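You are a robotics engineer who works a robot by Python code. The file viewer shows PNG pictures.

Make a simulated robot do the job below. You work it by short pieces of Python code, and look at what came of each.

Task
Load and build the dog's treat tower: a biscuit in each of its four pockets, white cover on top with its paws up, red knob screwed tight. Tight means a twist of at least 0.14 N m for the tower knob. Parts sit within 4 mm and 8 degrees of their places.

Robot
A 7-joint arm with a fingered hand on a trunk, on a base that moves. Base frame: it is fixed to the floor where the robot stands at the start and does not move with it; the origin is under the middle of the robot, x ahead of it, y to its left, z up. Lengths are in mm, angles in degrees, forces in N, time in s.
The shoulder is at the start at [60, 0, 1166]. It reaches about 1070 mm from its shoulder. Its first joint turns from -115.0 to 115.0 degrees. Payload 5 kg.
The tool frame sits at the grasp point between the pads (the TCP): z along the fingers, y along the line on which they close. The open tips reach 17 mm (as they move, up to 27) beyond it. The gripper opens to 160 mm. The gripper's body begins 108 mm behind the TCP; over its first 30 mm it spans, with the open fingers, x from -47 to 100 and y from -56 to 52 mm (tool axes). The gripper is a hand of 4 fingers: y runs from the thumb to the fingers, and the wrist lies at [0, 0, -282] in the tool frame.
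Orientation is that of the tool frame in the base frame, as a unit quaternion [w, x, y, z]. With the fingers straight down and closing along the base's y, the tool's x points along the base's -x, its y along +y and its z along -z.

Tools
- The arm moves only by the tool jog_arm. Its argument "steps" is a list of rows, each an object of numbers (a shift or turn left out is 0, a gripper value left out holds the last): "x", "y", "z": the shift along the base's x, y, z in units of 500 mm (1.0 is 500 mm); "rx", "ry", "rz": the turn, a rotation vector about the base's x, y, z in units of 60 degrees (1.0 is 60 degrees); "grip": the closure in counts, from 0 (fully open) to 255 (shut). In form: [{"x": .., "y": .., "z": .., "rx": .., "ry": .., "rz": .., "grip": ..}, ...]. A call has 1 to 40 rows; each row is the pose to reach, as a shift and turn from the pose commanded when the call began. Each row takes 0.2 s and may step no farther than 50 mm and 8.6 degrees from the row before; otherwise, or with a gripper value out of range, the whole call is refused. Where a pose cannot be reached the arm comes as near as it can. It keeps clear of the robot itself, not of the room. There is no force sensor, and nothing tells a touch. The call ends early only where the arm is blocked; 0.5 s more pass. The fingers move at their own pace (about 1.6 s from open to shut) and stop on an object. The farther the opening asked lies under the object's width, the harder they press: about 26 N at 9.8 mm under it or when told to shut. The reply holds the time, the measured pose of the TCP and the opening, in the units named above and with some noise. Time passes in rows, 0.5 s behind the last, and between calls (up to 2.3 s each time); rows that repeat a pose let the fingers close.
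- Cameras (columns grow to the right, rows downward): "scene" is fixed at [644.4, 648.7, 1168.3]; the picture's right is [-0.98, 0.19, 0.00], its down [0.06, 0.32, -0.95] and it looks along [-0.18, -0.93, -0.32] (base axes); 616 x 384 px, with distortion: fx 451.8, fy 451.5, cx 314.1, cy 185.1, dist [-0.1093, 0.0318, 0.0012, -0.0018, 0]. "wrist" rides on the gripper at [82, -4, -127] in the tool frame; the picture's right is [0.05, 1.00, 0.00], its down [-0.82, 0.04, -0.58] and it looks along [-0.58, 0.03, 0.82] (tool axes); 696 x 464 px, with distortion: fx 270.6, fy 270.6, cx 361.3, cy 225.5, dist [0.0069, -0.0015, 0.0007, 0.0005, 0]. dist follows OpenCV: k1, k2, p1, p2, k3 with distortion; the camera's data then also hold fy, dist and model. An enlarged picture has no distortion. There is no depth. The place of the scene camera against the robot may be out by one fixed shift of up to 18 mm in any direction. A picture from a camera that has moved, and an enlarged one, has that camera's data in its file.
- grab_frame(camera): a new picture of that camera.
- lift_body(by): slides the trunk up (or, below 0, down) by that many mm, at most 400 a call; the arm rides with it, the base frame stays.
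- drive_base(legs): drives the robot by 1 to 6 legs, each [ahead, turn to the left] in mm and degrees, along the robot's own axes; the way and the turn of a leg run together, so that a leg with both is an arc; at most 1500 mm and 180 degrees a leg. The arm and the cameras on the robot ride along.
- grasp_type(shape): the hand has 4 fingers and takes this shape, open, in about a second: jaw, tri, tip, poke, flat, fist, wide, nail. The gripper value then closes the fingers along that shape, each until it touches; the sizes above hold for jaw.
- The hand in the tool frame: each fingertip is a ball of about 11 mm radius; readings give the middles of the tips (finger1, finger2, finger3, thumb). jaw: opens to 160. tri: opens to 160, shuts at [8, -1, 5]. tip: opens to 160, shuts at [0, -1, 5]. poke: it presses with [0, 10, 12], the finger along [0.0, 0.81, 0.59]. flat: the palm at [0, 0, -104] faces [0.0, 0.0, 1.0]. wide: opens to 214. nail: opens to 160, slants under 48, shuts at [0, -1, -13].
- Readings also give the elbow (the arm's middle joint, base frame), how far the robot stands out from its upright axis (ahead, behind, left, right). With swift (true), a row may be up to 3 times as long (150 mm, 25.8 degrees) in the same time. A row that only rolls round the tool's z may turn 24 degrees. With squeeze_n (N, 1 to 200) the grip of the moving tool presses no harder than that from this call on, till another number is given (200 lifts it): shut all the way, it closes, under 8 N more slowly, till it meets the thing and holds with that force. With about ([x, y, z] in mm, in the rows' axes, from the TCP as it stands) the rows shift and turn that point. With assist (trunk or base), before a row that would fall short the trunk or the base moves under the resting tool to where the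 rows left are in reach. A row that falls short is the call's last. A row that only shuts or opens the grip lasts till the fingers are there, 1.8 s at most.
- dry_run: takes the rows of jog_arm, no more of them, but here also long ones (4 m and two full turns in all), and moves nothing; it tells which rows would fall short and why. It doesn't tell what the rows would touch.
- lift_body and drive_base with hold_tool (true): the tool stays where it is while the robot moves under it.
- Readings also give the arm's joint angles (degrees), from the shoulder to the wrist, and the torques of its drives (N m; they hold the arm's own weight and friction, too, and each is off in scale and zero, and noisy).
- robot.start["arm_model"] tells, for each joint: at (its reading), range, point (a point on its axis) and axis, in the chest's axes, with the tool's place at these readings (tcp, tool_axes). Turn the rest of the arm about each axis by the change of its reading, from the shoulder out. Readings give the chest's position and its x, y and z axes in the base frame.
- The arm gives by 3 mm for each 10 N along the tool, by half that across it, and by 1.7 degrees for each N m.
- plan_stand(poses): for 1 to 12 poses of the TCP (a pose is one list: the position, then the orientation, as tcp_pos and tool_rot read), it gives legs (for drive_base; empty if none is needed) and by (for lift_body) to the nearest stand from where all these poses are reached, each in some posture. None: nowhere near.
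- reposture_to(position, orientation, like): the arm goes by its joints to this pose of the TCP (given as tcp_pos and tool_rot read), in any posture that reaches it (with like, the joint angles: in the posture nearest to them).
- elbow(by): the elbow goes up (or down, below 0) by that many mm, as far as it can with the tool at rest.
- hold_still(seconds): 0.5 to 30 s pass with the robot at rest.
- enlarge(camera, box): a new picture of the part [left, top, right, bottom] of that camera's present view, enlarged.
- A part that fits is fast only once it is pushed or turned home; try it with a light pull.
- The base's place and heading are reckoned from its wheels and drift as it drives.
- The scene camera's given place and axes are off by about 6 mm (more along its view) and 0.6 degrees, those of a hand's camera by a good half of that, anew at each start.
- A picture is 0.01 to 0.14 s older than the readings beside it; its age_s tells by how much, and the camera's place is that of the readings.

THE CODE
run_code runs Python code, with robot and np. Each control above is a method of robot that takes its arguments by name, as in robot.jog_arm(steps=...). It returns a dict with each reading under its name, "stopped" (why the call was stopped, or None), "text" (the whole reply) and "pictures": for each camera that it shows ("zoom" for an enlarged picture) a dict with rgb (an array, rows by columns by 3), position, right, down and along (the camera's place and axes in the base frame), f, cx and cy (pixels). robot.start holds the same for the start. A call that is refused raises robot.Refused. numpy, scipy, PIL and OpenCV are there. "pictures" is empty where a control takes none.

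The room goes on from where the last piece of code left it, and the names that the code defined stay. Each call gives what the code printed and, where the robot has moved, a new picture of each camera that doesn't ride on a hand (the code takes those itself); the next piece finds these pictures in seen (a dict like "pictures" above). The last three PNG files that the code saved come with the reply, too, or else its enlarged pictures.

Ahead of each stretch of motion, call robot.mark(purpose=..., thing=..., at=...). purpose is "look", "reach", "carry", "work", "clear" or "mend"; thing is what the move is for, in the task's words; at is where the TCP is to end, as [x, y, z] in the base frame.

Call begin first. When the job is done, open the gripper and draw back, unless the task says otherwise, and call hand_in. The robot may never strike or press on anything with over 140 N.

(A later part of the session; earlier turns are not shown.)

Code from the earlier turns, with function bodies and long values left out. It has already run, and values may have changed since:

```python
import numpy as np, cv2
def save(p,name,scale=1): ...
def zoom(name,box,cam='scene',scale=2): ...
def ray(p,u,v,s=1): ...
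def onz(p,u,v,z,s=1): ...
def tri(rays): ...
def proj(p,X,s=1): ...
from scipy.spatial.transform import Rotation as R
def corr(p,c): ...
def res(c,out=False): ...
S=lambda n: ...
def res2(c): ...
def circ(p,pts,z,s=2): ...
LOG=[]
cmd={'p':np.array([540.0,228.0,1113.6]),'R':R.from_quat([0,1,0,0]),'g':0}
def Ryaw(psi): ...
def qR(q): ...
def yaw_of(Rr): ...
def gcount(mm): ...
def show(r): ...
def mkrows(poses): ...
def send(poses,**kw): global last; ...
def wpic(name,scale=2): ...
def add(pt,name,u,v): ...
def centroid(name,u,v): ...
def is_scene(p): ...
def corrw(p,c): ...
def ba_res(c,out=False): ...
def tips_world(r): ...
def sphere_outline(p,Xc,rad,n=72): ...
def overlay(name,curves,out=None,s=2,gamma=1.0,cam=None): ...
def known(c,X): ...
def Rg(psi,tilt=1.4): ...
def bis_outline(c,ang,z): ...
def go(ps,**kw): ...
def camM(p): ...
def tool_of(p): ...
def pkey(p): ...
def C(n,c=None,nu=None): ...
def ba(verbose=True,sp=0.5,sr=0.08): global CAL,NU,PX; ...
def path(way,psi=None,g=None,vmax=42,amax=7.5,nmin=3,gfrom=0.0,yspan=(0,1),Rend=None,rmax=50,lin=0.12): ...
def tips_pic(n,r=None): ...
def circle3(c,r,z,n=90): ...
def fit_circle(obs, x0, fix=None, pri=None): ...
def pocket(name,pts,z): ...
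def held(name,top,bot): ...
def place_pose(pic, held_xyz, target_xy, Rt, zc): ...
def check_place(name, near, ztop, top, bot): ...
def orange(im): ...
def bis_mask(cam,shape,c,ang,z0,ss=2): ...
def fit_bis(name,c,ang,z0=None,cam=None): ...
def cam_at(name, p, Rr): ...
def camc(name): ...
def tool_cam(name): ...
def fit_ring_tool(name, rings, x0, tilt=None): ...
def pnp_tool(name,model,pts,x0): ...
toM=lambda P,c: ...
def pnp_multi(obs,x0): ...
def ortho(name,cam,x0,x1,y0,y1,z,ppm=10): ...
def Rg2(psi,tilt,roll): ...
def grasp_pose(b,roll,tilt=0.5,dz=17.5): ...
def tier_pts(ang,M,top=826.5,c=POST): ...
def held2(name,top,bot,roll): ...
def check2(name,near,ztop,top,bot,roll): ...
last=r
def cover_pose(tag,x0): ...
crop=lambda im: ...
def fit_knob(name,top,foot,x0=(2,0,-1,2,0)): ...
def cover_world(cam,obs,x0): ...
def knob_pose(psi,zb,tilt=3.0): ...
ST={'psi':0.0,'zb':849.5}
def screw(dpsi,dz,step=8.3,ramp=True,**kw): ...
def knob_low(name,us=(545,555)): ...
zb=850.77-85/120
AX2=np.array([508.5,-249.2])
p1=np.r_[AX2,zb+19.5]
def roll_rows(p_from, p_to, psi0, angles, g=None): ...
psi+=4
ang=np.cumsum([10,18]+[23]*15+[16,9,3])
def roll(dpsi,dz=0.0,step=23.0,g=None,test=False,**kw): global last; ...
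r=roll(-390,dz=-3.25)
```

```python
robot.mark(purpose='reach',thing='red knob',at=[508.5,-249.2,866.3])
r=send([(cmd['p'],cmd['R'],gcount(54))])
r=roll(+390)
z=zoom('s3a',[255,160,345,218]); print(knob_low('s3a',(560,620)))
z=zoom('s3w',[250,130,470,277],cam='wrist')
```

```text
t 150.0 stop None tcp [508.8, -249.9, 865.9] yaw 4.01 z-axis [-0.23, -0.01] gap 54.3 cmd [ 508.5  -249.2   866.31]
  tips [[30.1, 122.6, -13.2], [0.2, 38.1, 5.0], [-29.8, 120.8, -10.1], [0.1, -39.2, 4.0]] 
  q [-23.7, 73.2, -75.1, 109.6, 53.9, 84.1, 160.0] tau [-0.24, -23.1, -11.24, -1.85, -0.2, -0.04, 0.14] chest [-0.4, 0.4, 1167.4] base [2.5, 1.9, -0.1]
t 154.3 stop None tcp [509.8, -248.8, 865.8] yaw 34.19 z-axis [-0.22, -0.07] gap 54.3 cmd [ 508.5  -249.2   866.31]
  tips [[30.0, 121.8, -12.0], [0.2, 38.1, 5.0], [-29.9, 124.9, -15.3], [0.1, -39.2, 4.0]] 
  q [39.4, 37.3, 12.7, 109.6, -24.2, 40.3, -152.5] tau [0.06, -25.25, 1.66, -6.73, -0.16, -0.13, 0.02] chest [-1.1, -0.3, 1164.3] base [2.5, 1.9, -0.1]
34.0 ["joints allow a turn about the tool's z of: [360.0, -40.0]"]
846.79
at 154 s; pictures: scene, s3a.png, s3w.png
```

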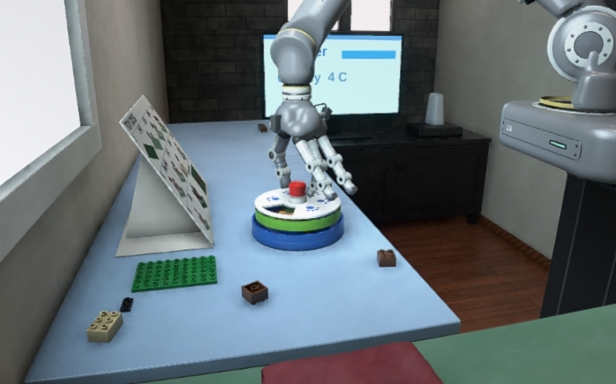

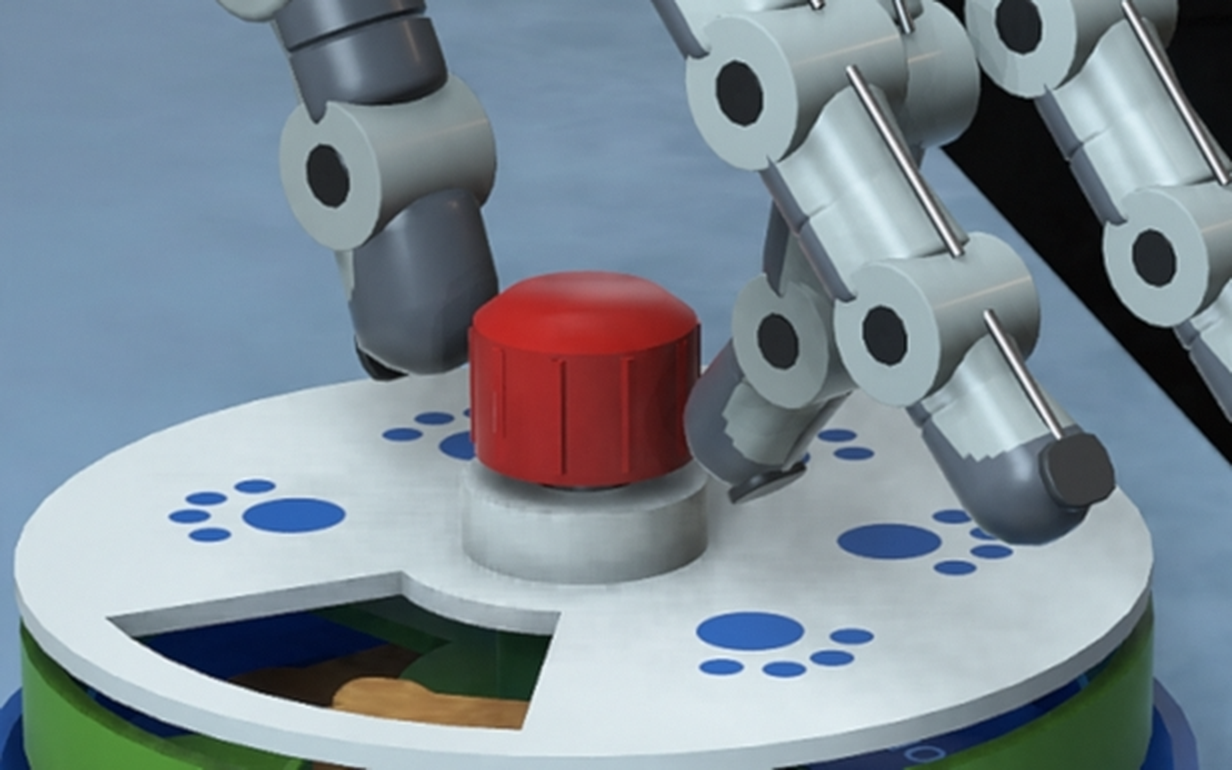

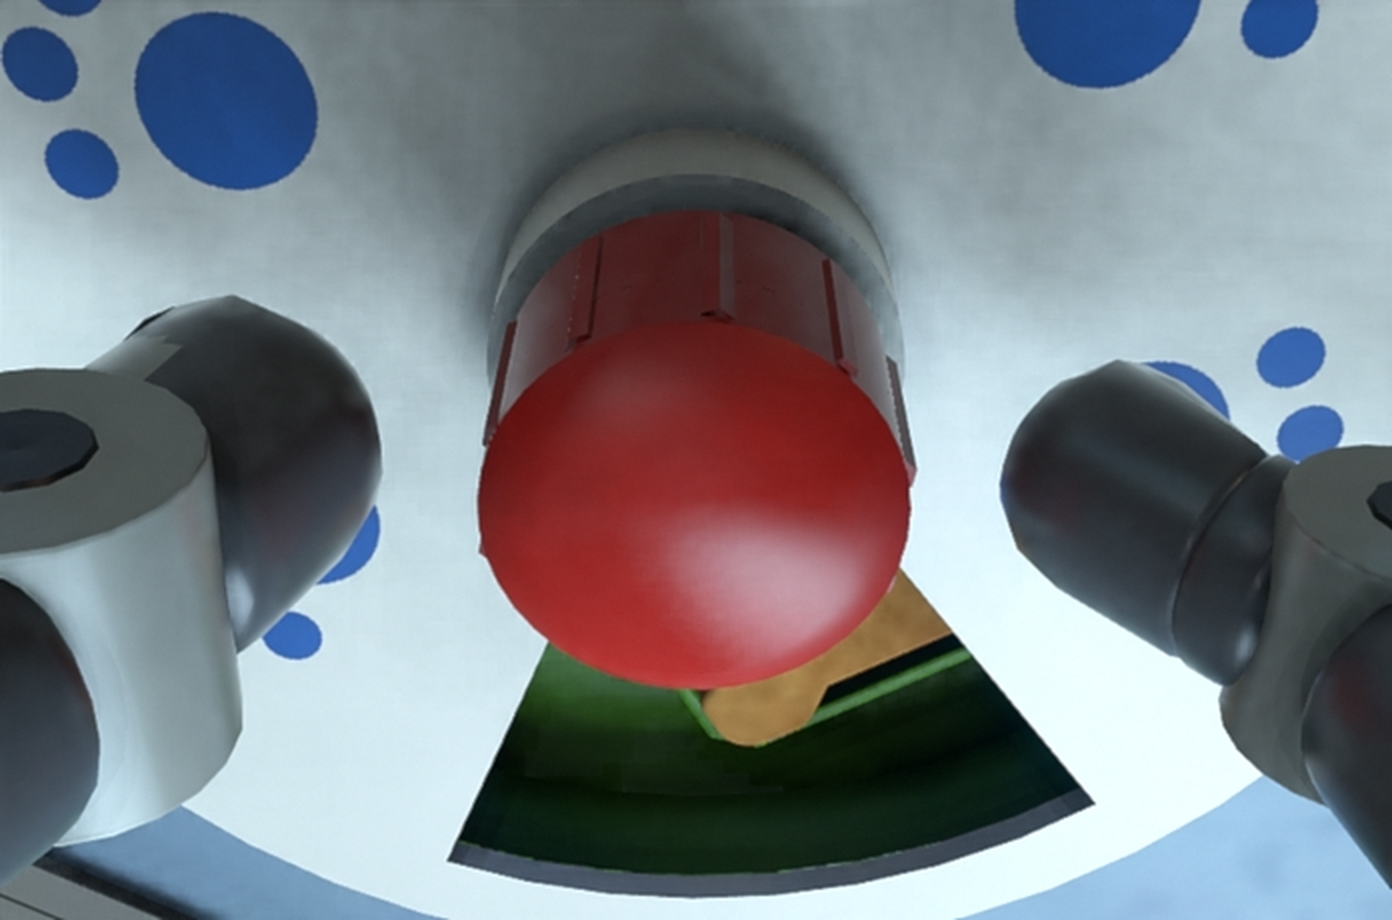

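```python
z=zoom('s3b',[240,170,360,260])
robot.mark(purpose='work',thing='red knob',at=[508.5,-249.2,862.0])
r=send([(cmd['p'],cmd['R'],gcount(20))])
z=zoom('s4w0',[250,130,470,277],cam='wrist')
r=roll(-284,dz=-2.9)
z=zoom('s4a',[255,160,345,218]); print(knob_low('s4a',(560,620)))
z=zoom('s4w',[250,130,470,277],cam='wrist')
```

```text
t 155.6 stop None tcp [509.8, -248.8, 865.5] yaw 33.94 z-axis [-0.22, -0.07] gap 31.8 cmd [ 508.5  -249.2   866.31]
  tips [[29.9, 111.4, -3.9], [-0.1, 24.5, 5.7], [-30.3, 110.2, -3.6], [0.1, -27.3, 3.2]] 
  q [39.3, 37.3, 12.6, 109.7, -24.1, 40.2, -152.2] tau [0.56, -25.58, 1.5, -8.14, -0.57, -0.13, 0.04] chest [-0.9, -0.1, 1164.2] base [2.5, 1.9, -0.1]
t 159.0 stop None tcp [508.9, -248.6, 863.7] yaw 109.38 z-axis [0.09, -0.07] gap 31.0 cmd [ 508.5  -249.2   863.41]
  tips [[30.0, 94.3, 3.6], [0.1, 23.8, 5.9], [-29.6, 96.6, 4.1], [-0.6, -27.1, 3.6]] 
  q [-14.6, 54.6, -56.8, 109.9, 43.9, 60.6, 70.4] tau [1.23, -23.12, -10.64, -6.13, -0.11, -1.09, 0.1] chest [-1.2, 0.1, 1164.4] base [2.5, 1.9, -0.1]
-250.0 ["joints allow a turn about the tool's z of: [140.0, -330.0]"]
844.65
at 159 s; pictures: scene, s4w0.png, s4a.png, s4w.png
```

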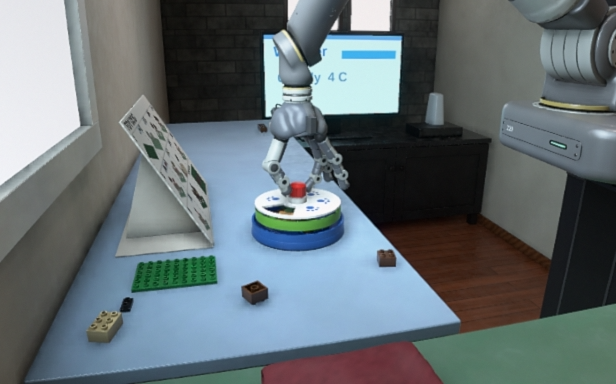

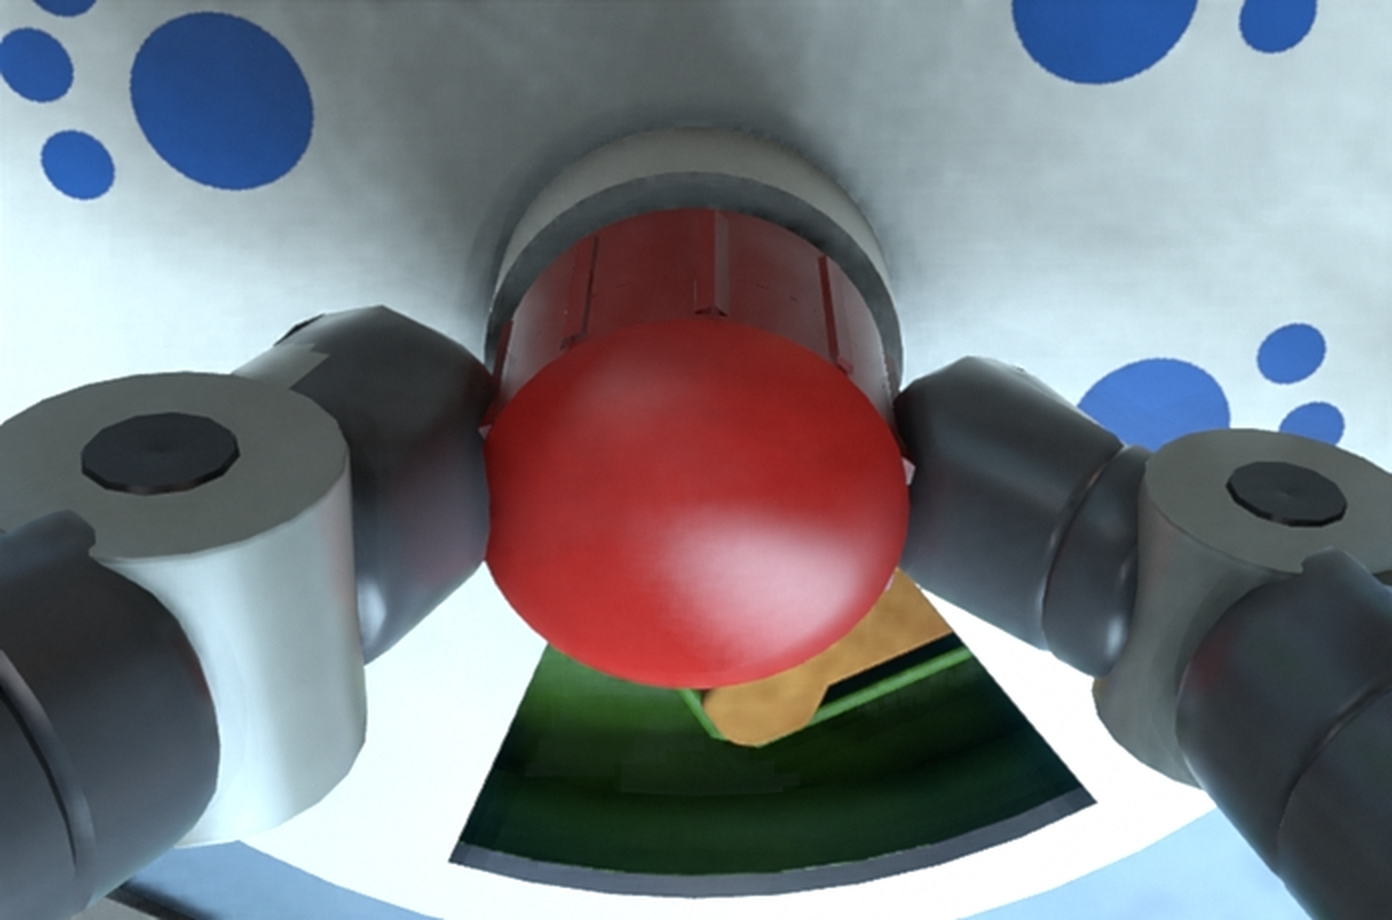

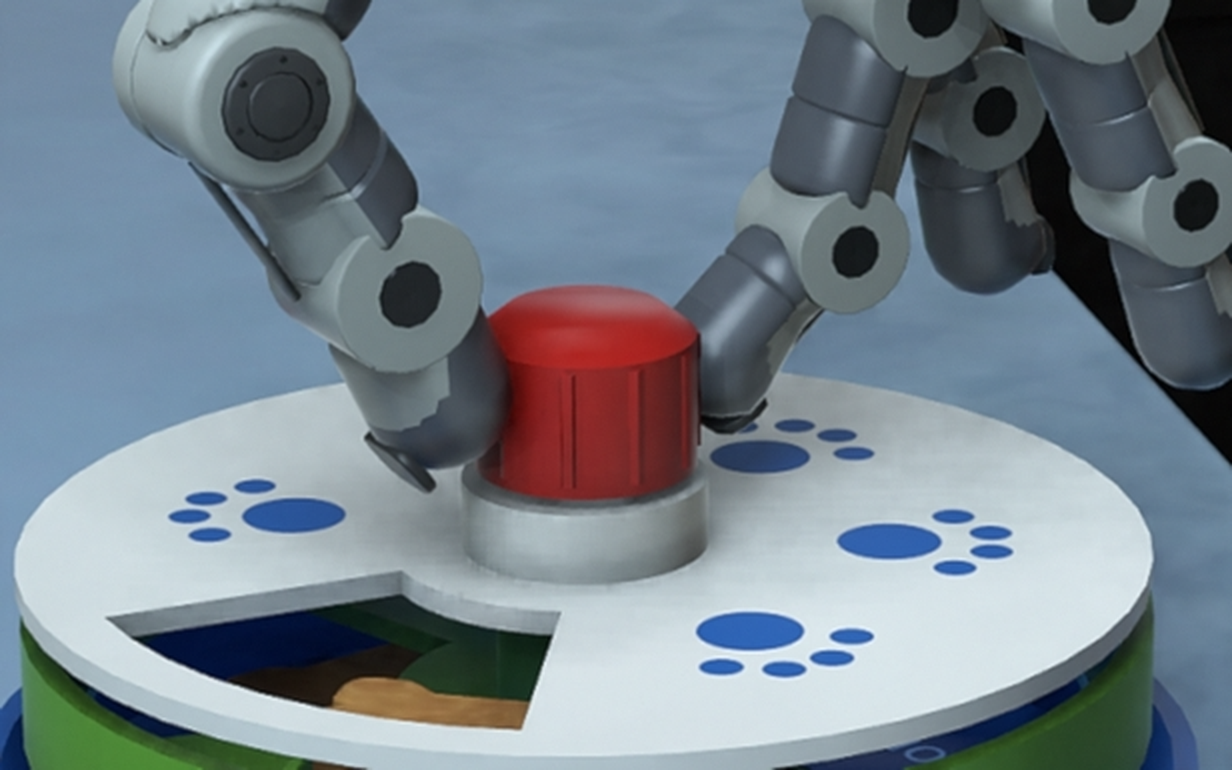

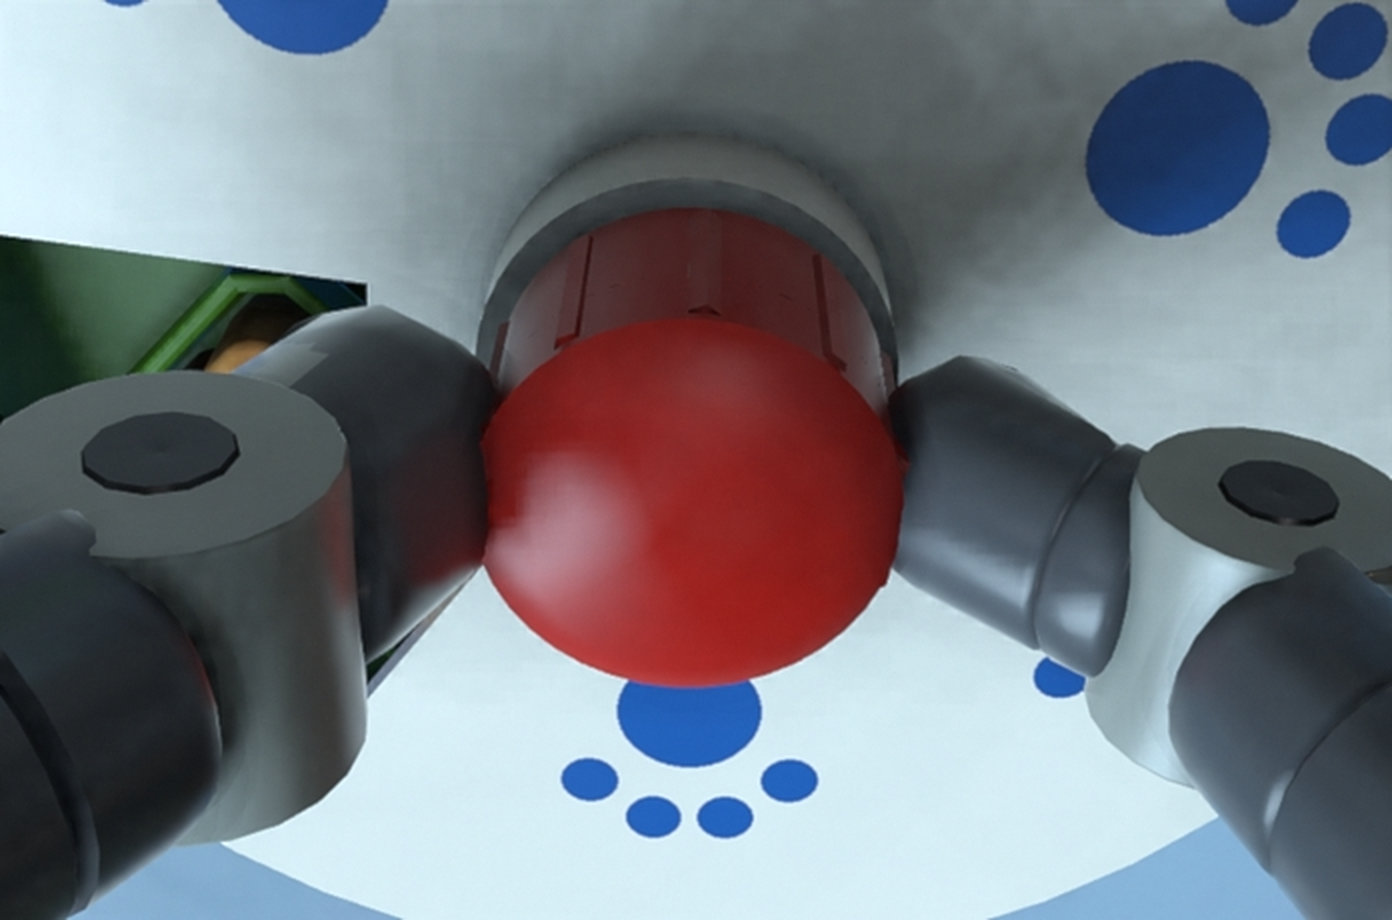

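```python
def taus(n=1):
    return last['joint torques'][6]
r=roll(-35,dz=-2.0,step=8)
z=zoom('s5a',[255,160,345,218]); print(knob_low('s5a',(560,620)))
z=zoom('s5w',[250,130,470,277],cam='wrist')
z=zoom('s5b',[240,170,360,260])
print(robot.grab_frame(camera='wrist')['text'])
```

```text
t 160.6 stop None tcp [509.2, -248.8, 862.6] yaw 75.46 z-axis [-0.04, -0.32] gap 31.4 cmd [ 508.5  -249.2   861.41]
  tips [[30.0, 94.3, 3.6], [0.1, 23.8, 5.9], [-29.6, 96.6, 4.1], [0.0, -26.7, 2.1]] 
  q [-18.9, 61.1, -64.0, 109.8, 48.8, 68.1, 98.3] tau [1.66, -21.69, -10.75, -3.77, 0.05, -0.84, 0.35] chest [-0.6, 0.3, 1165.3] base [2.5, 1.9, -0.1]
-285.0 ["joints allow a turn about the tool's z of: [110.0, -360.0]"]
844.37
taken
at 161 s; pictures: scene, s5a.png, s5w.png, s5b.png
```

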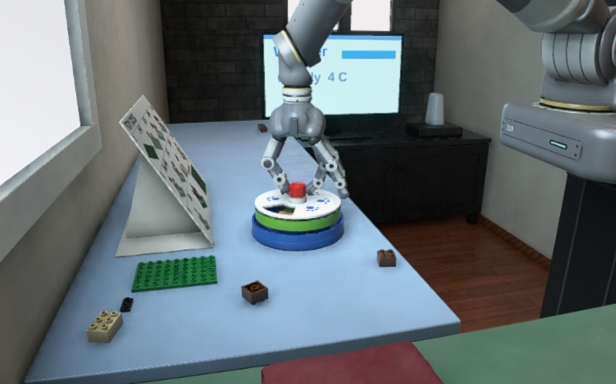

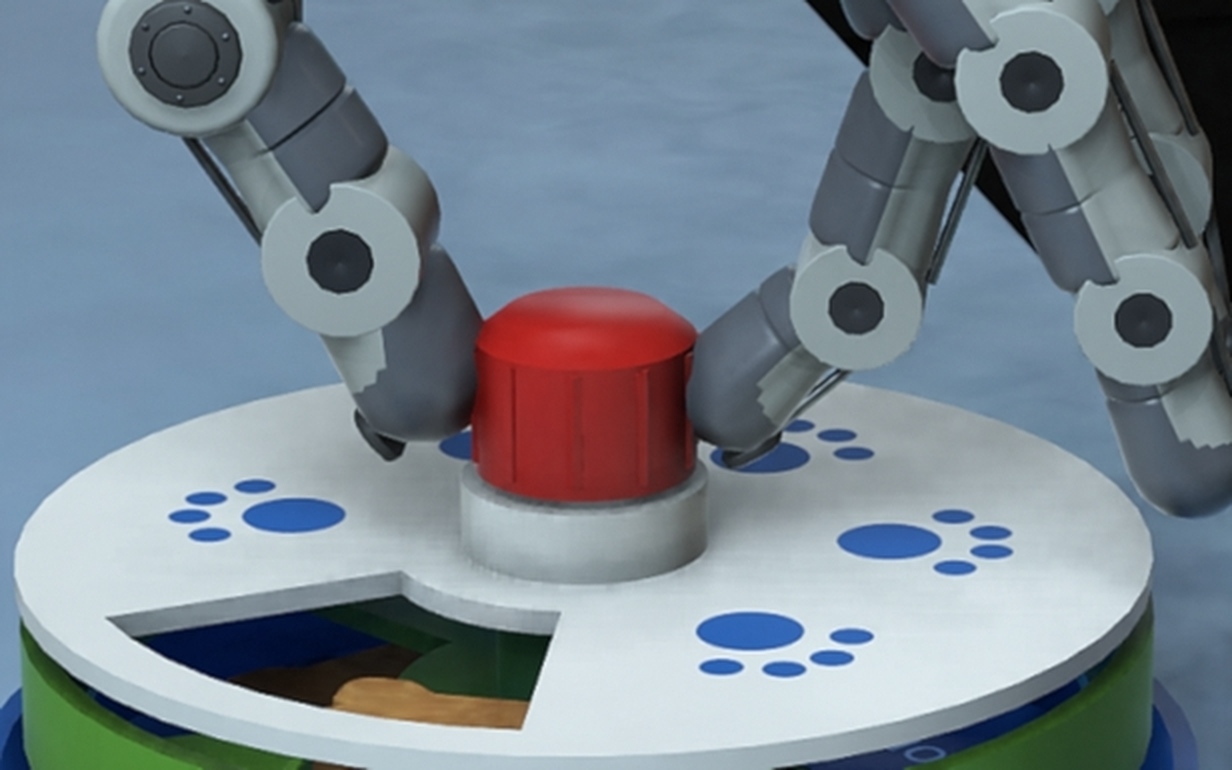

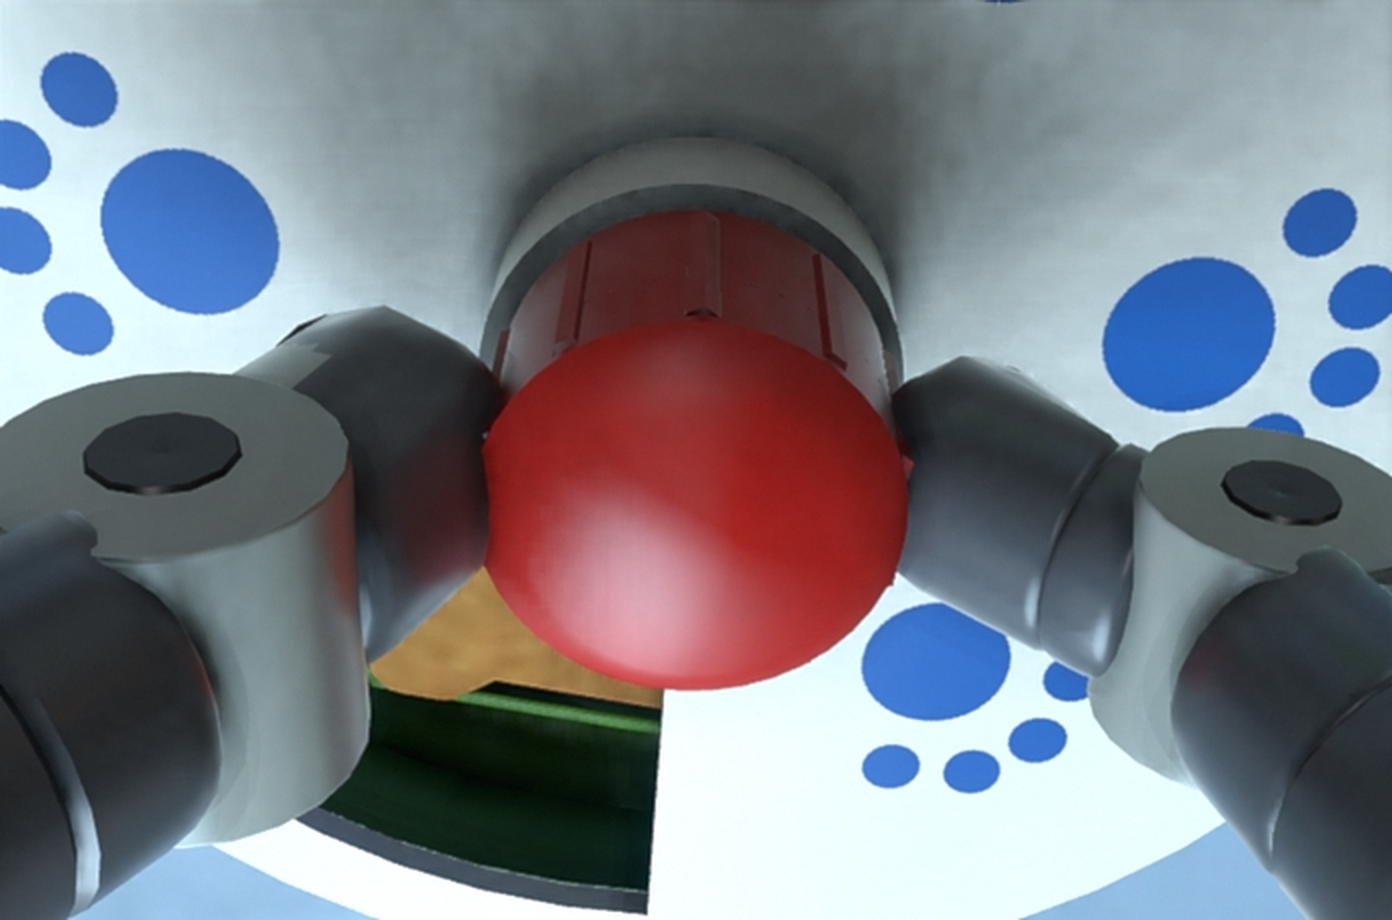

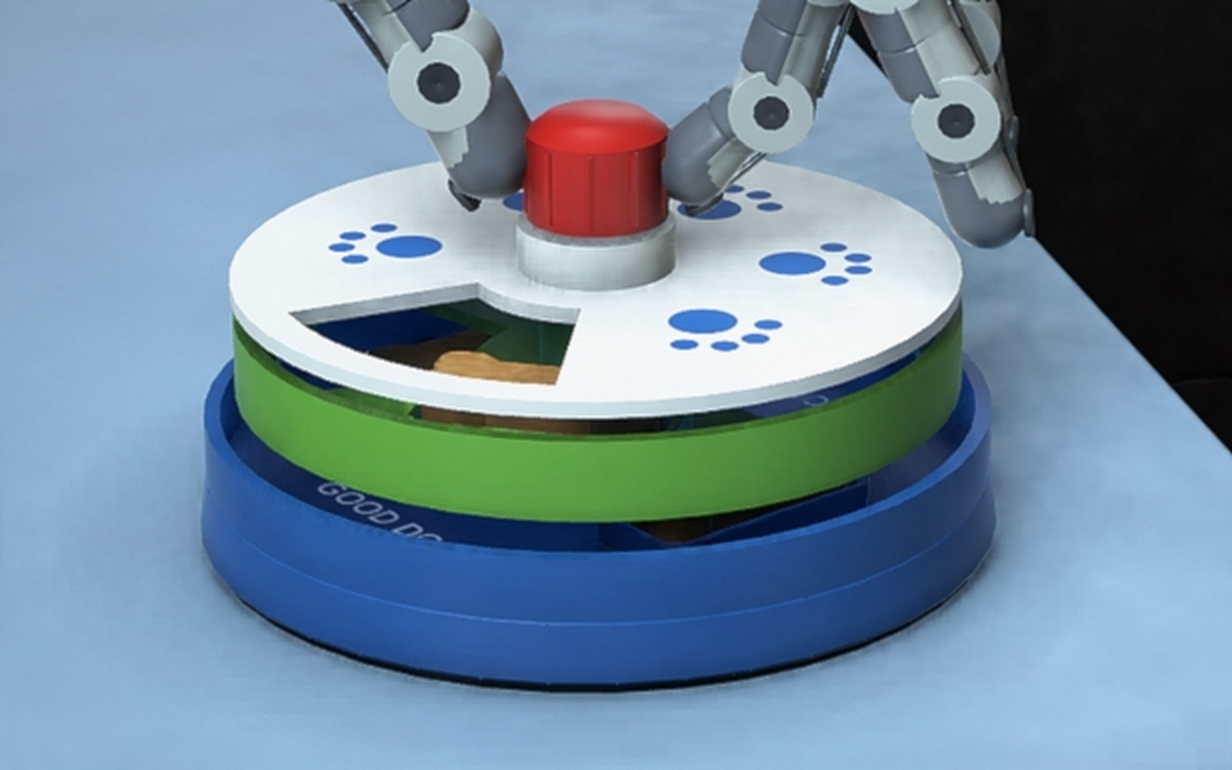

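```python
r=roll(-20,dz=-0.6,step=8)
z=zoom('s6a',[255,160,345,218]); print(knob_low('s6a',(560,620)))
z=zoom('s6w',[250,130,470,277],cam='wrist')
z=zoom('s6b',[240,170,360,260])
```

```text
t 161.8 stop None tcp [506.4, -252.7, 862.3] yaw 55.44 z-axis [-0.4, -0.47] gap 31.3 cmd [ 508.5  -249.2   860.81]
  tips [[30.0, 94.3, 3.6], [0.1, 23.8, 5.9], [-29.6, 96.6, 4.1], [0.0, -26.7, 2.1]] 
  q [-20.5, 64.7, -67.4, 109.6, 50.3, 72.5, 115.5] tau [-1.81, -23.06, -9.52, -4.69, 1.16, 0.75, 0.45] chest [-0.9, -0.2, 1165.3] base [2.5, 1.9, -0.1]
-305.0 ["joints allow a turn about the tool's z of: [90.0, -360.0]"]
844.32
at 162 s; pictures: scene, s6a.png, s6w.png, s6b.png
```

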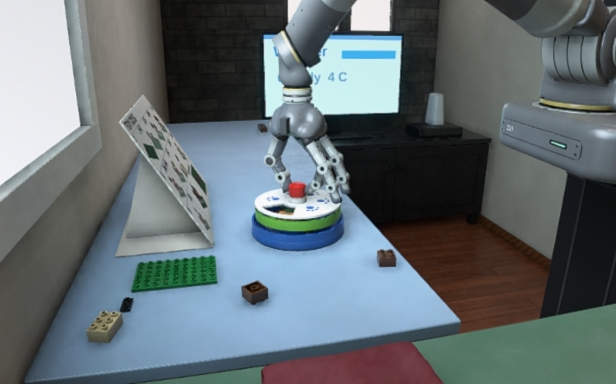

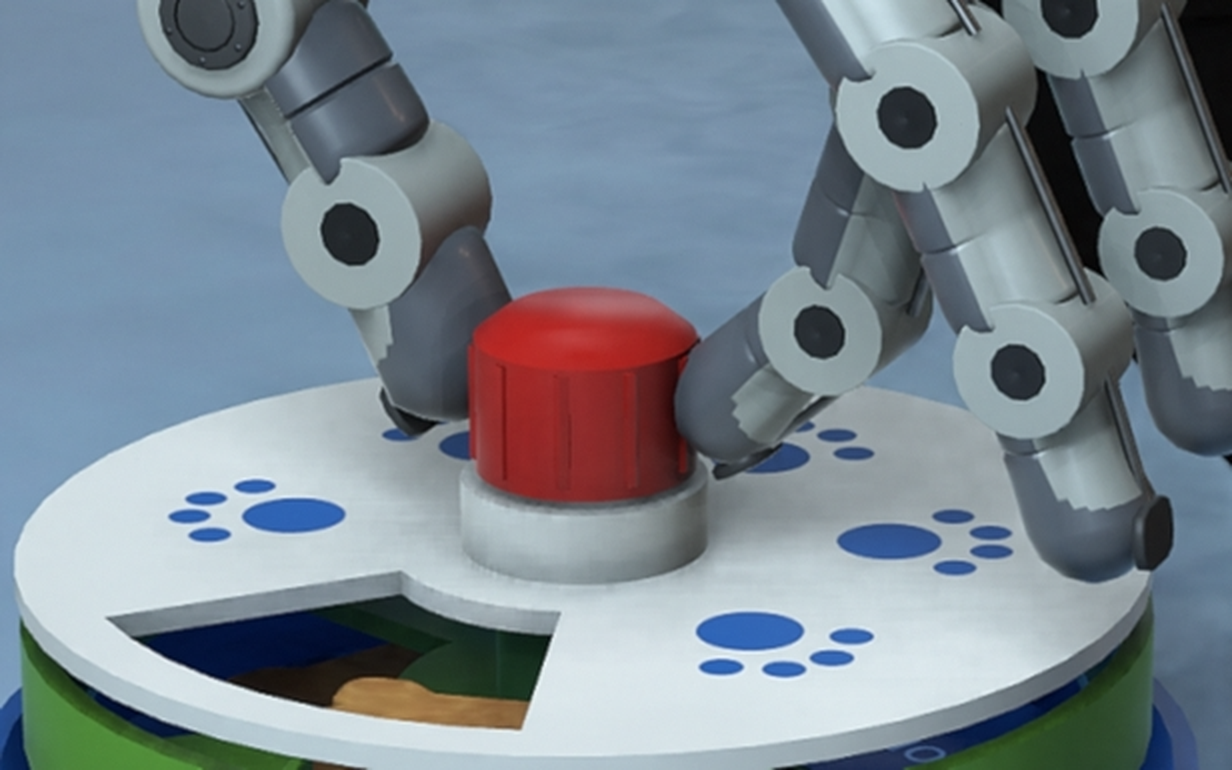

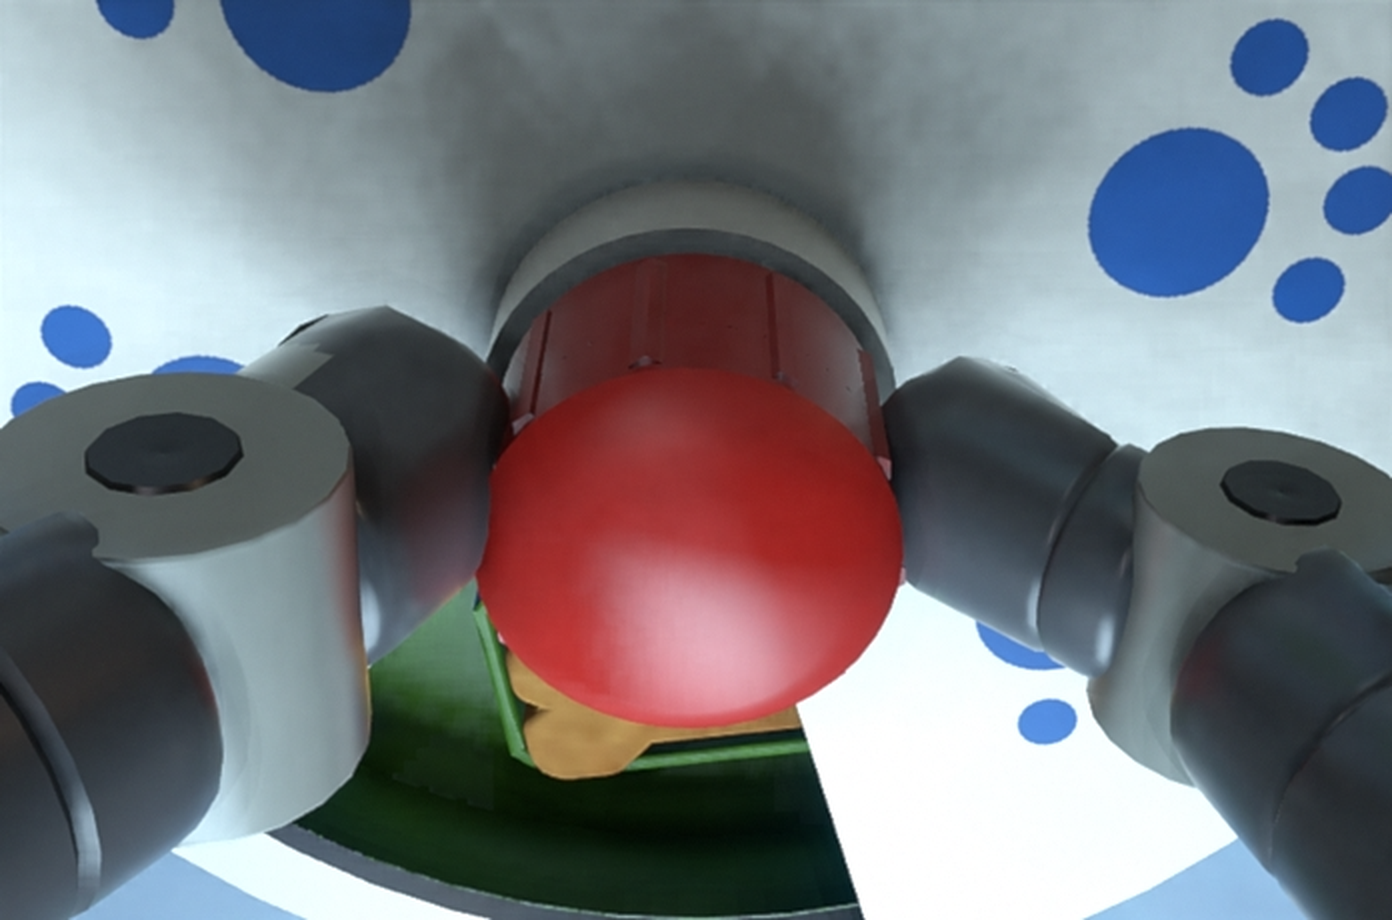

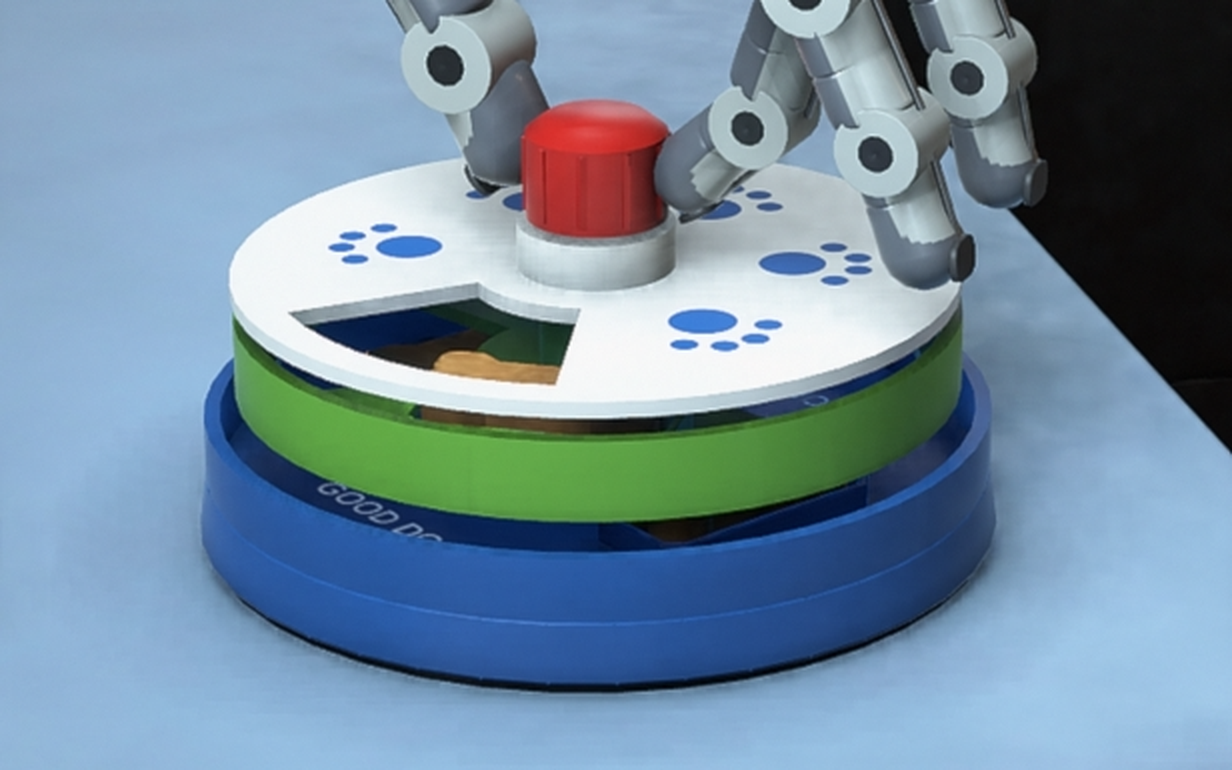

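```python
for r in LOG[-32:]:
    print(r['time'], r['joint angles'][6], r['joint torques'][6], r['finger_gap'], '%.2f'%yaw_of(qR(r['tool_rot'])))
H=[]
for i in range(2):
    r=robot.hold_still(seconds=0.5); H.append(r); show(r)
```

```text
80.6 10.3 0.17 53.2 -120.86
83.9 -10.5 0.05 52.7 -113.48
86.0 -10.2 0.03 69.2 -113.55
88.5 -16.2 0.0 69.3 -90.16
91.9 -15.9 0.06 54.1 -90.25
93.8 -15.9 -0.03 30.1 -90.17
95.3 -16.0 0.06 28.5 -90.17
98.1 107.9 0.0 28.7 98.03
101.5 112.4 0.15 55.1 94.85
102.6 112.3 0.08 36.3 94.69
104.5 113.7 0.13 35.1 94.86
107.7 62.1 0.12 34.8 134.92
109.0 61.9 0.08 34.8 134.81
110.6 61.4 0.06 34.8 134.81
112.3 61.5 0.13 58.1 134.81
116.7 -20.9 0.12 58.4 -134.72
119.6 -20.0 -0.01 32.1 -135.09
125.1 -123.4 0.0 31.1 0.11
126.8 -123.9 0.03 31.6 -0.00
130.0 -41.2 0.23 31.3 -99.98
134.8 101.3 0.12 31.6 80.10
137.5 168.9 0.13 31.4 -4.94
138.6 164.4 0.15 53.5 -1.03
143.0 -152.5 0.02 54.7 34.19
144.3 -152.3 0.07 32.4 33.97
148.5 160.4 0.18 31.6 3.55
150.0 160.0 0.14 54.3 4.01
154.3 -152.5 0.02 54.3 34.19
155.6 -152.2 0.04 31.8 33.94
159.0 70.4 0.1 31.0 109.38
160.6 98.3 0.35 31.4 75.46
161.8 115.5 0.45 31.3 55.44
t 162.3 stop None tcp [506.4, -252.7, 862.3] yaw 55.44 z-axis [-0.4, -0.47] gap 31.3 cmd [ 508.5  -249.2   860.81]
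  tips [[30.0, 94.3, 3.6], [0.1, 23.8, 5.9], [-29.6, 96.6, 4.1], [0.0, -26.7, 2.1]] 
  q [-20.5, 64.7, -67.4, 109.6, 50.3, 72.5, 115.5] tau [-1.76, -23.38, -8.37, -4.85, 1.21, 0.62, 0.45] chest [-0.9, -0.6, 1165.0] base [2.5, 1.9, -0.1]
t 162.8 stop None tcp [506.4, -252.7, 862.3] yaw 55.44 z-axis [-0.5, -0.52] gap 31.3 cmd [ 508.5  -249.2   860.81]
  tips [[30.0, 94.3, 3.6], [0.1, 23.8, 5.9], [-29.6, 96.6, 4.1], [0.0, -26.7, 2.1]] 
  q [-20.5, 64.7, -67.4, 109.6, 50.3, 72.5, 115.5] tau [-2.01, -23.69, -7.75, -4.71, 1.27, 0.7, 0.46] chest [-0.9, -0.6, 1165.0] base [2.5, 1.9, -0.1]
at 163 s; pictures: scene
```

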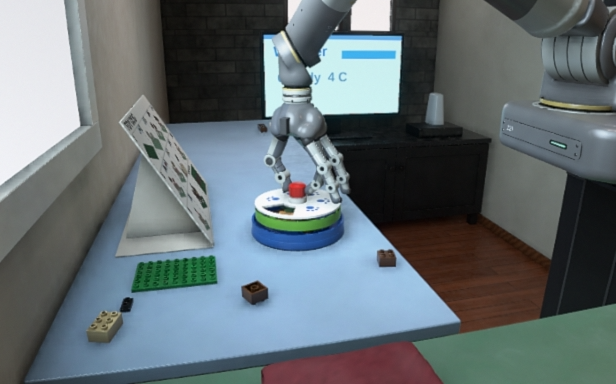

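```python
p0=cmd['p'].copy()
wp=[p0+[0,0,65],np.array([450,-235,1000.])]
ps=path(wp)
for p in ps: print(np.round(p[0],1),p[2])
print(robot.dry_run(steps=mkrows([(p0,cmd['R'],gcount(60))]+ps))['text'])
```

```text
[ 508.5 -249.2  873.3] None
[ 508.1 -249.1  901.9] None
[ 497.3 -246.5  937.9] None
[ 475.2 -241.1  968.1] None
[ 457.6 -236.9  990.3] None
[ 450. -235. 1000.] None
every row is in reach
fingertips at the last pose, as now bent (base frame): [[356.0, -206.0, 996.0], [430.0, -221.0, 994.0], [388.0, -155.0, 996.0], [472.0, -251.0, 997.0]]
at 163 s; pictures: scene
```

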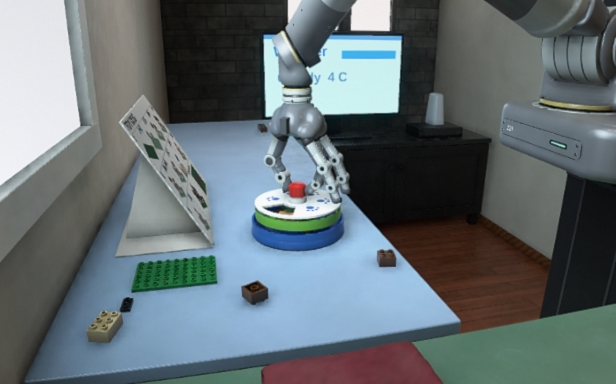

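```python
robot.mark(purpose='clear',thing='red knob',at=[450,-235,1000])
r=send([(cmd['p'],cmd['R'],gcount(60))])
assert r['finger_gap']>50
ps=path(wp,g=gcount(90),gfrom=0.25)
r=go(ps)
z=zoom('f1',[255,160,345,218]); print(knob_low('f1',(560,620)))
z=zoom('f2',[240,170,360,260])
wpic('f3')
```

```text
t 164.3 stop None tcp [508.0, -249.8, 860.8] yaw 55.28 z-axis [-0.35, -0.31] gap 60.8 cmd [ 508.5  -249.2   860.81]
  tips [[29.4, 122.9, -13.7], [-0.4, 40.0, 6.1], [-30.4, 119.3, -10.2], [0.3, -42.3, 2.9]] 
  q [-20.5, 64.8, -67.2, 109.6, 50.7, 72.4, 115.7] tau [-0.09, -23.15, -10.79, -3.25, -0.3, -0.1, -0.01] chest [0.8, -0.8, 1164.8] base [2.5, 1.9, -0.1]
t 166.0 stop None tcp [449.3, -235.2, 1000.1] yaw 55.28 z-axis [-0.3, -0.42] gap 89.3 cmd [ 450. -235. 1000.]
  tips [[29.2, 124.2, -15.1], [0.2, 54.8, 6.3], [-29.8, 123.3, -12.2], [-0.5, -56.7, 3.6]] 
  q [-31.2, 49.4, -82.9, 118.0, 32.2, 79.0, 115.7] tau [-0.41, -16.84, -9.49, -5.79, -0.33, -0.03, -0.02] chest [0.8, -0.9, 1164.8] base [2.5, 1.9, -0.1]
844.31
at 166 s; pictures: scene, f1.png, f2.png, f3.png
```

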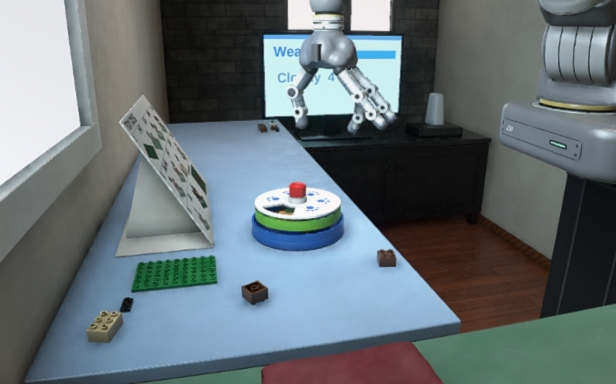

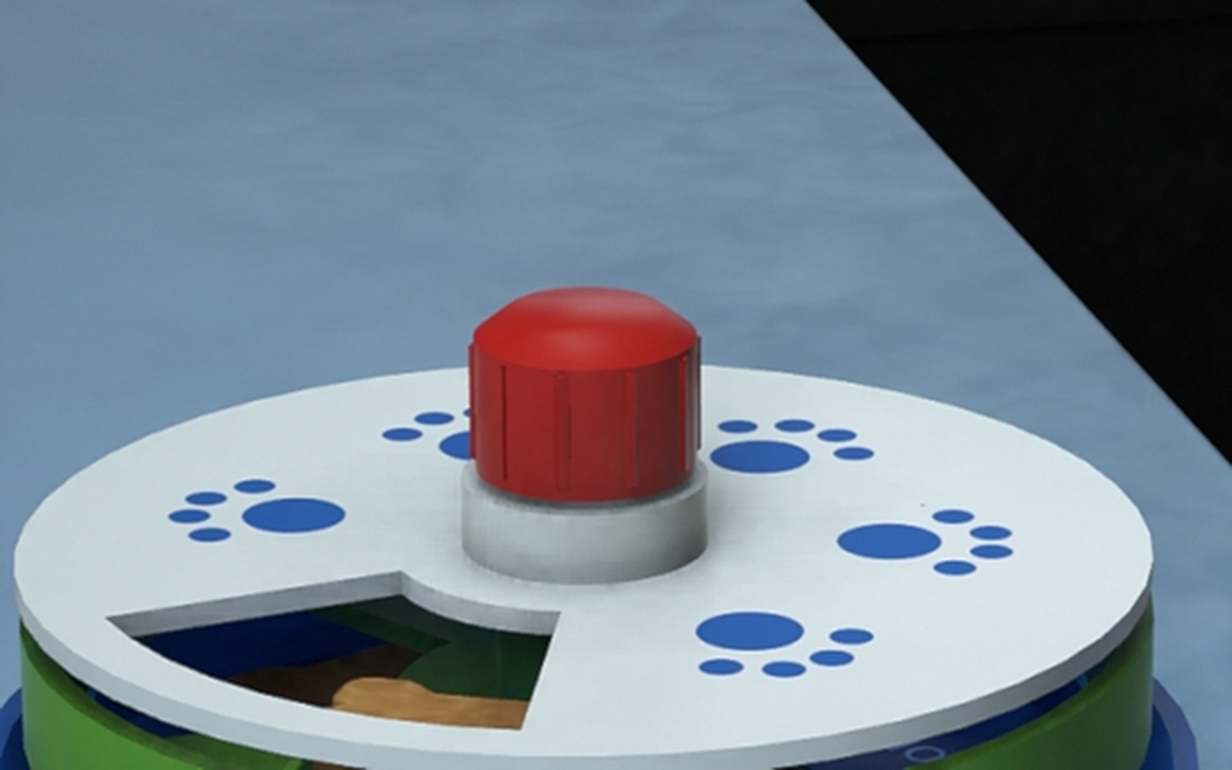

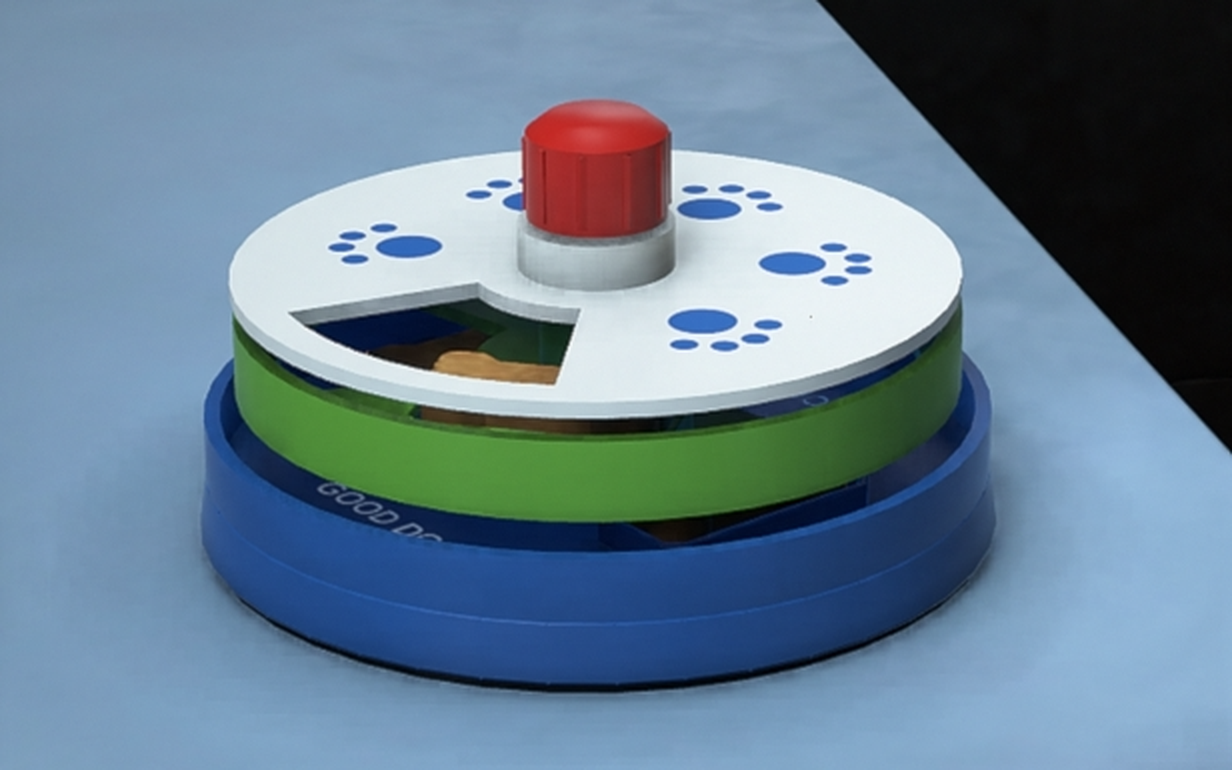

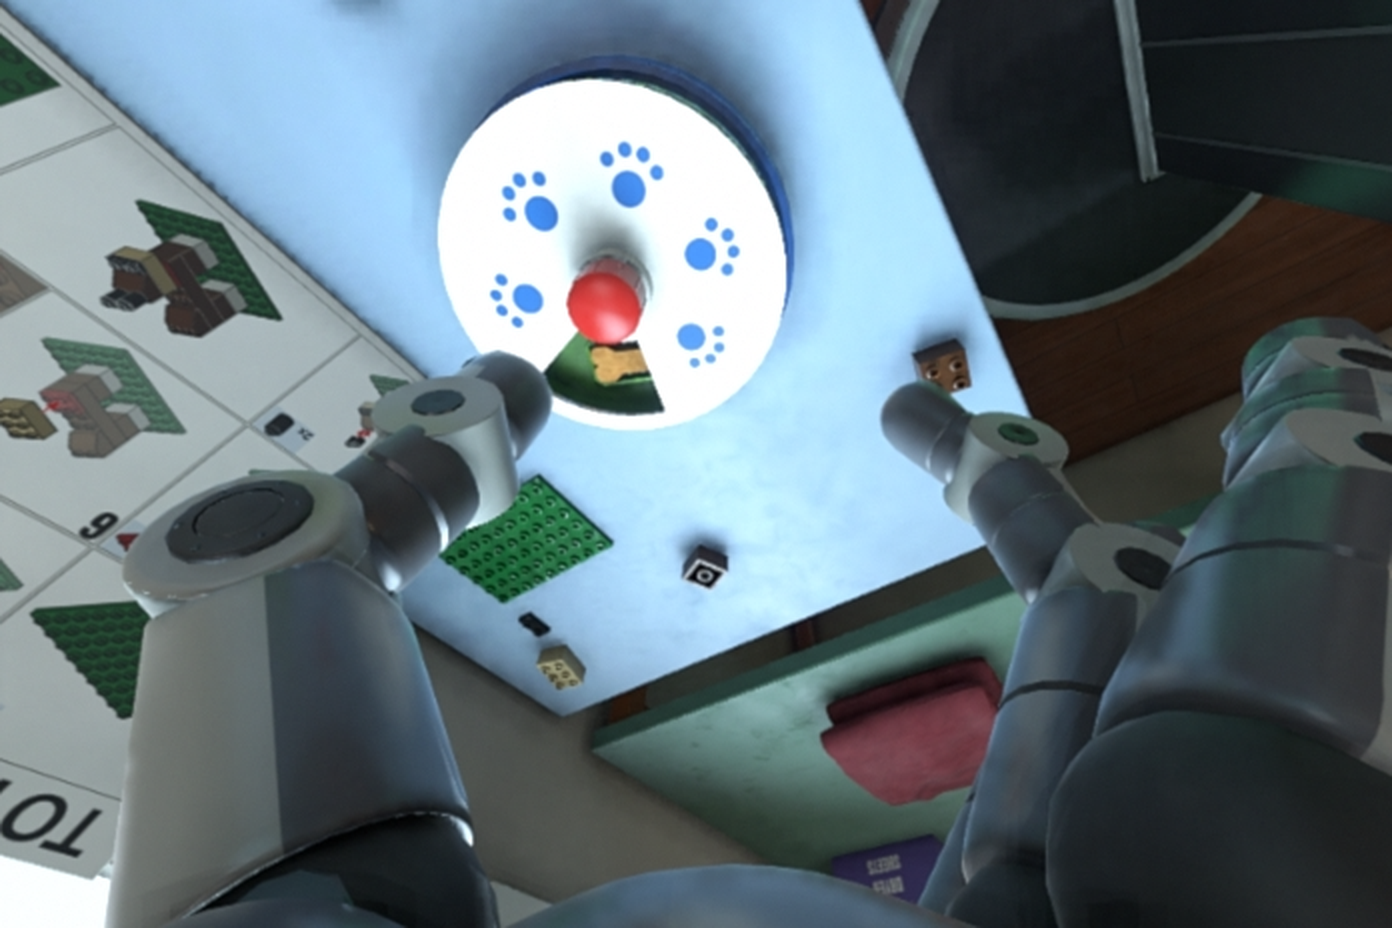

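Request:
hand_in()

```text
Handed in.
```

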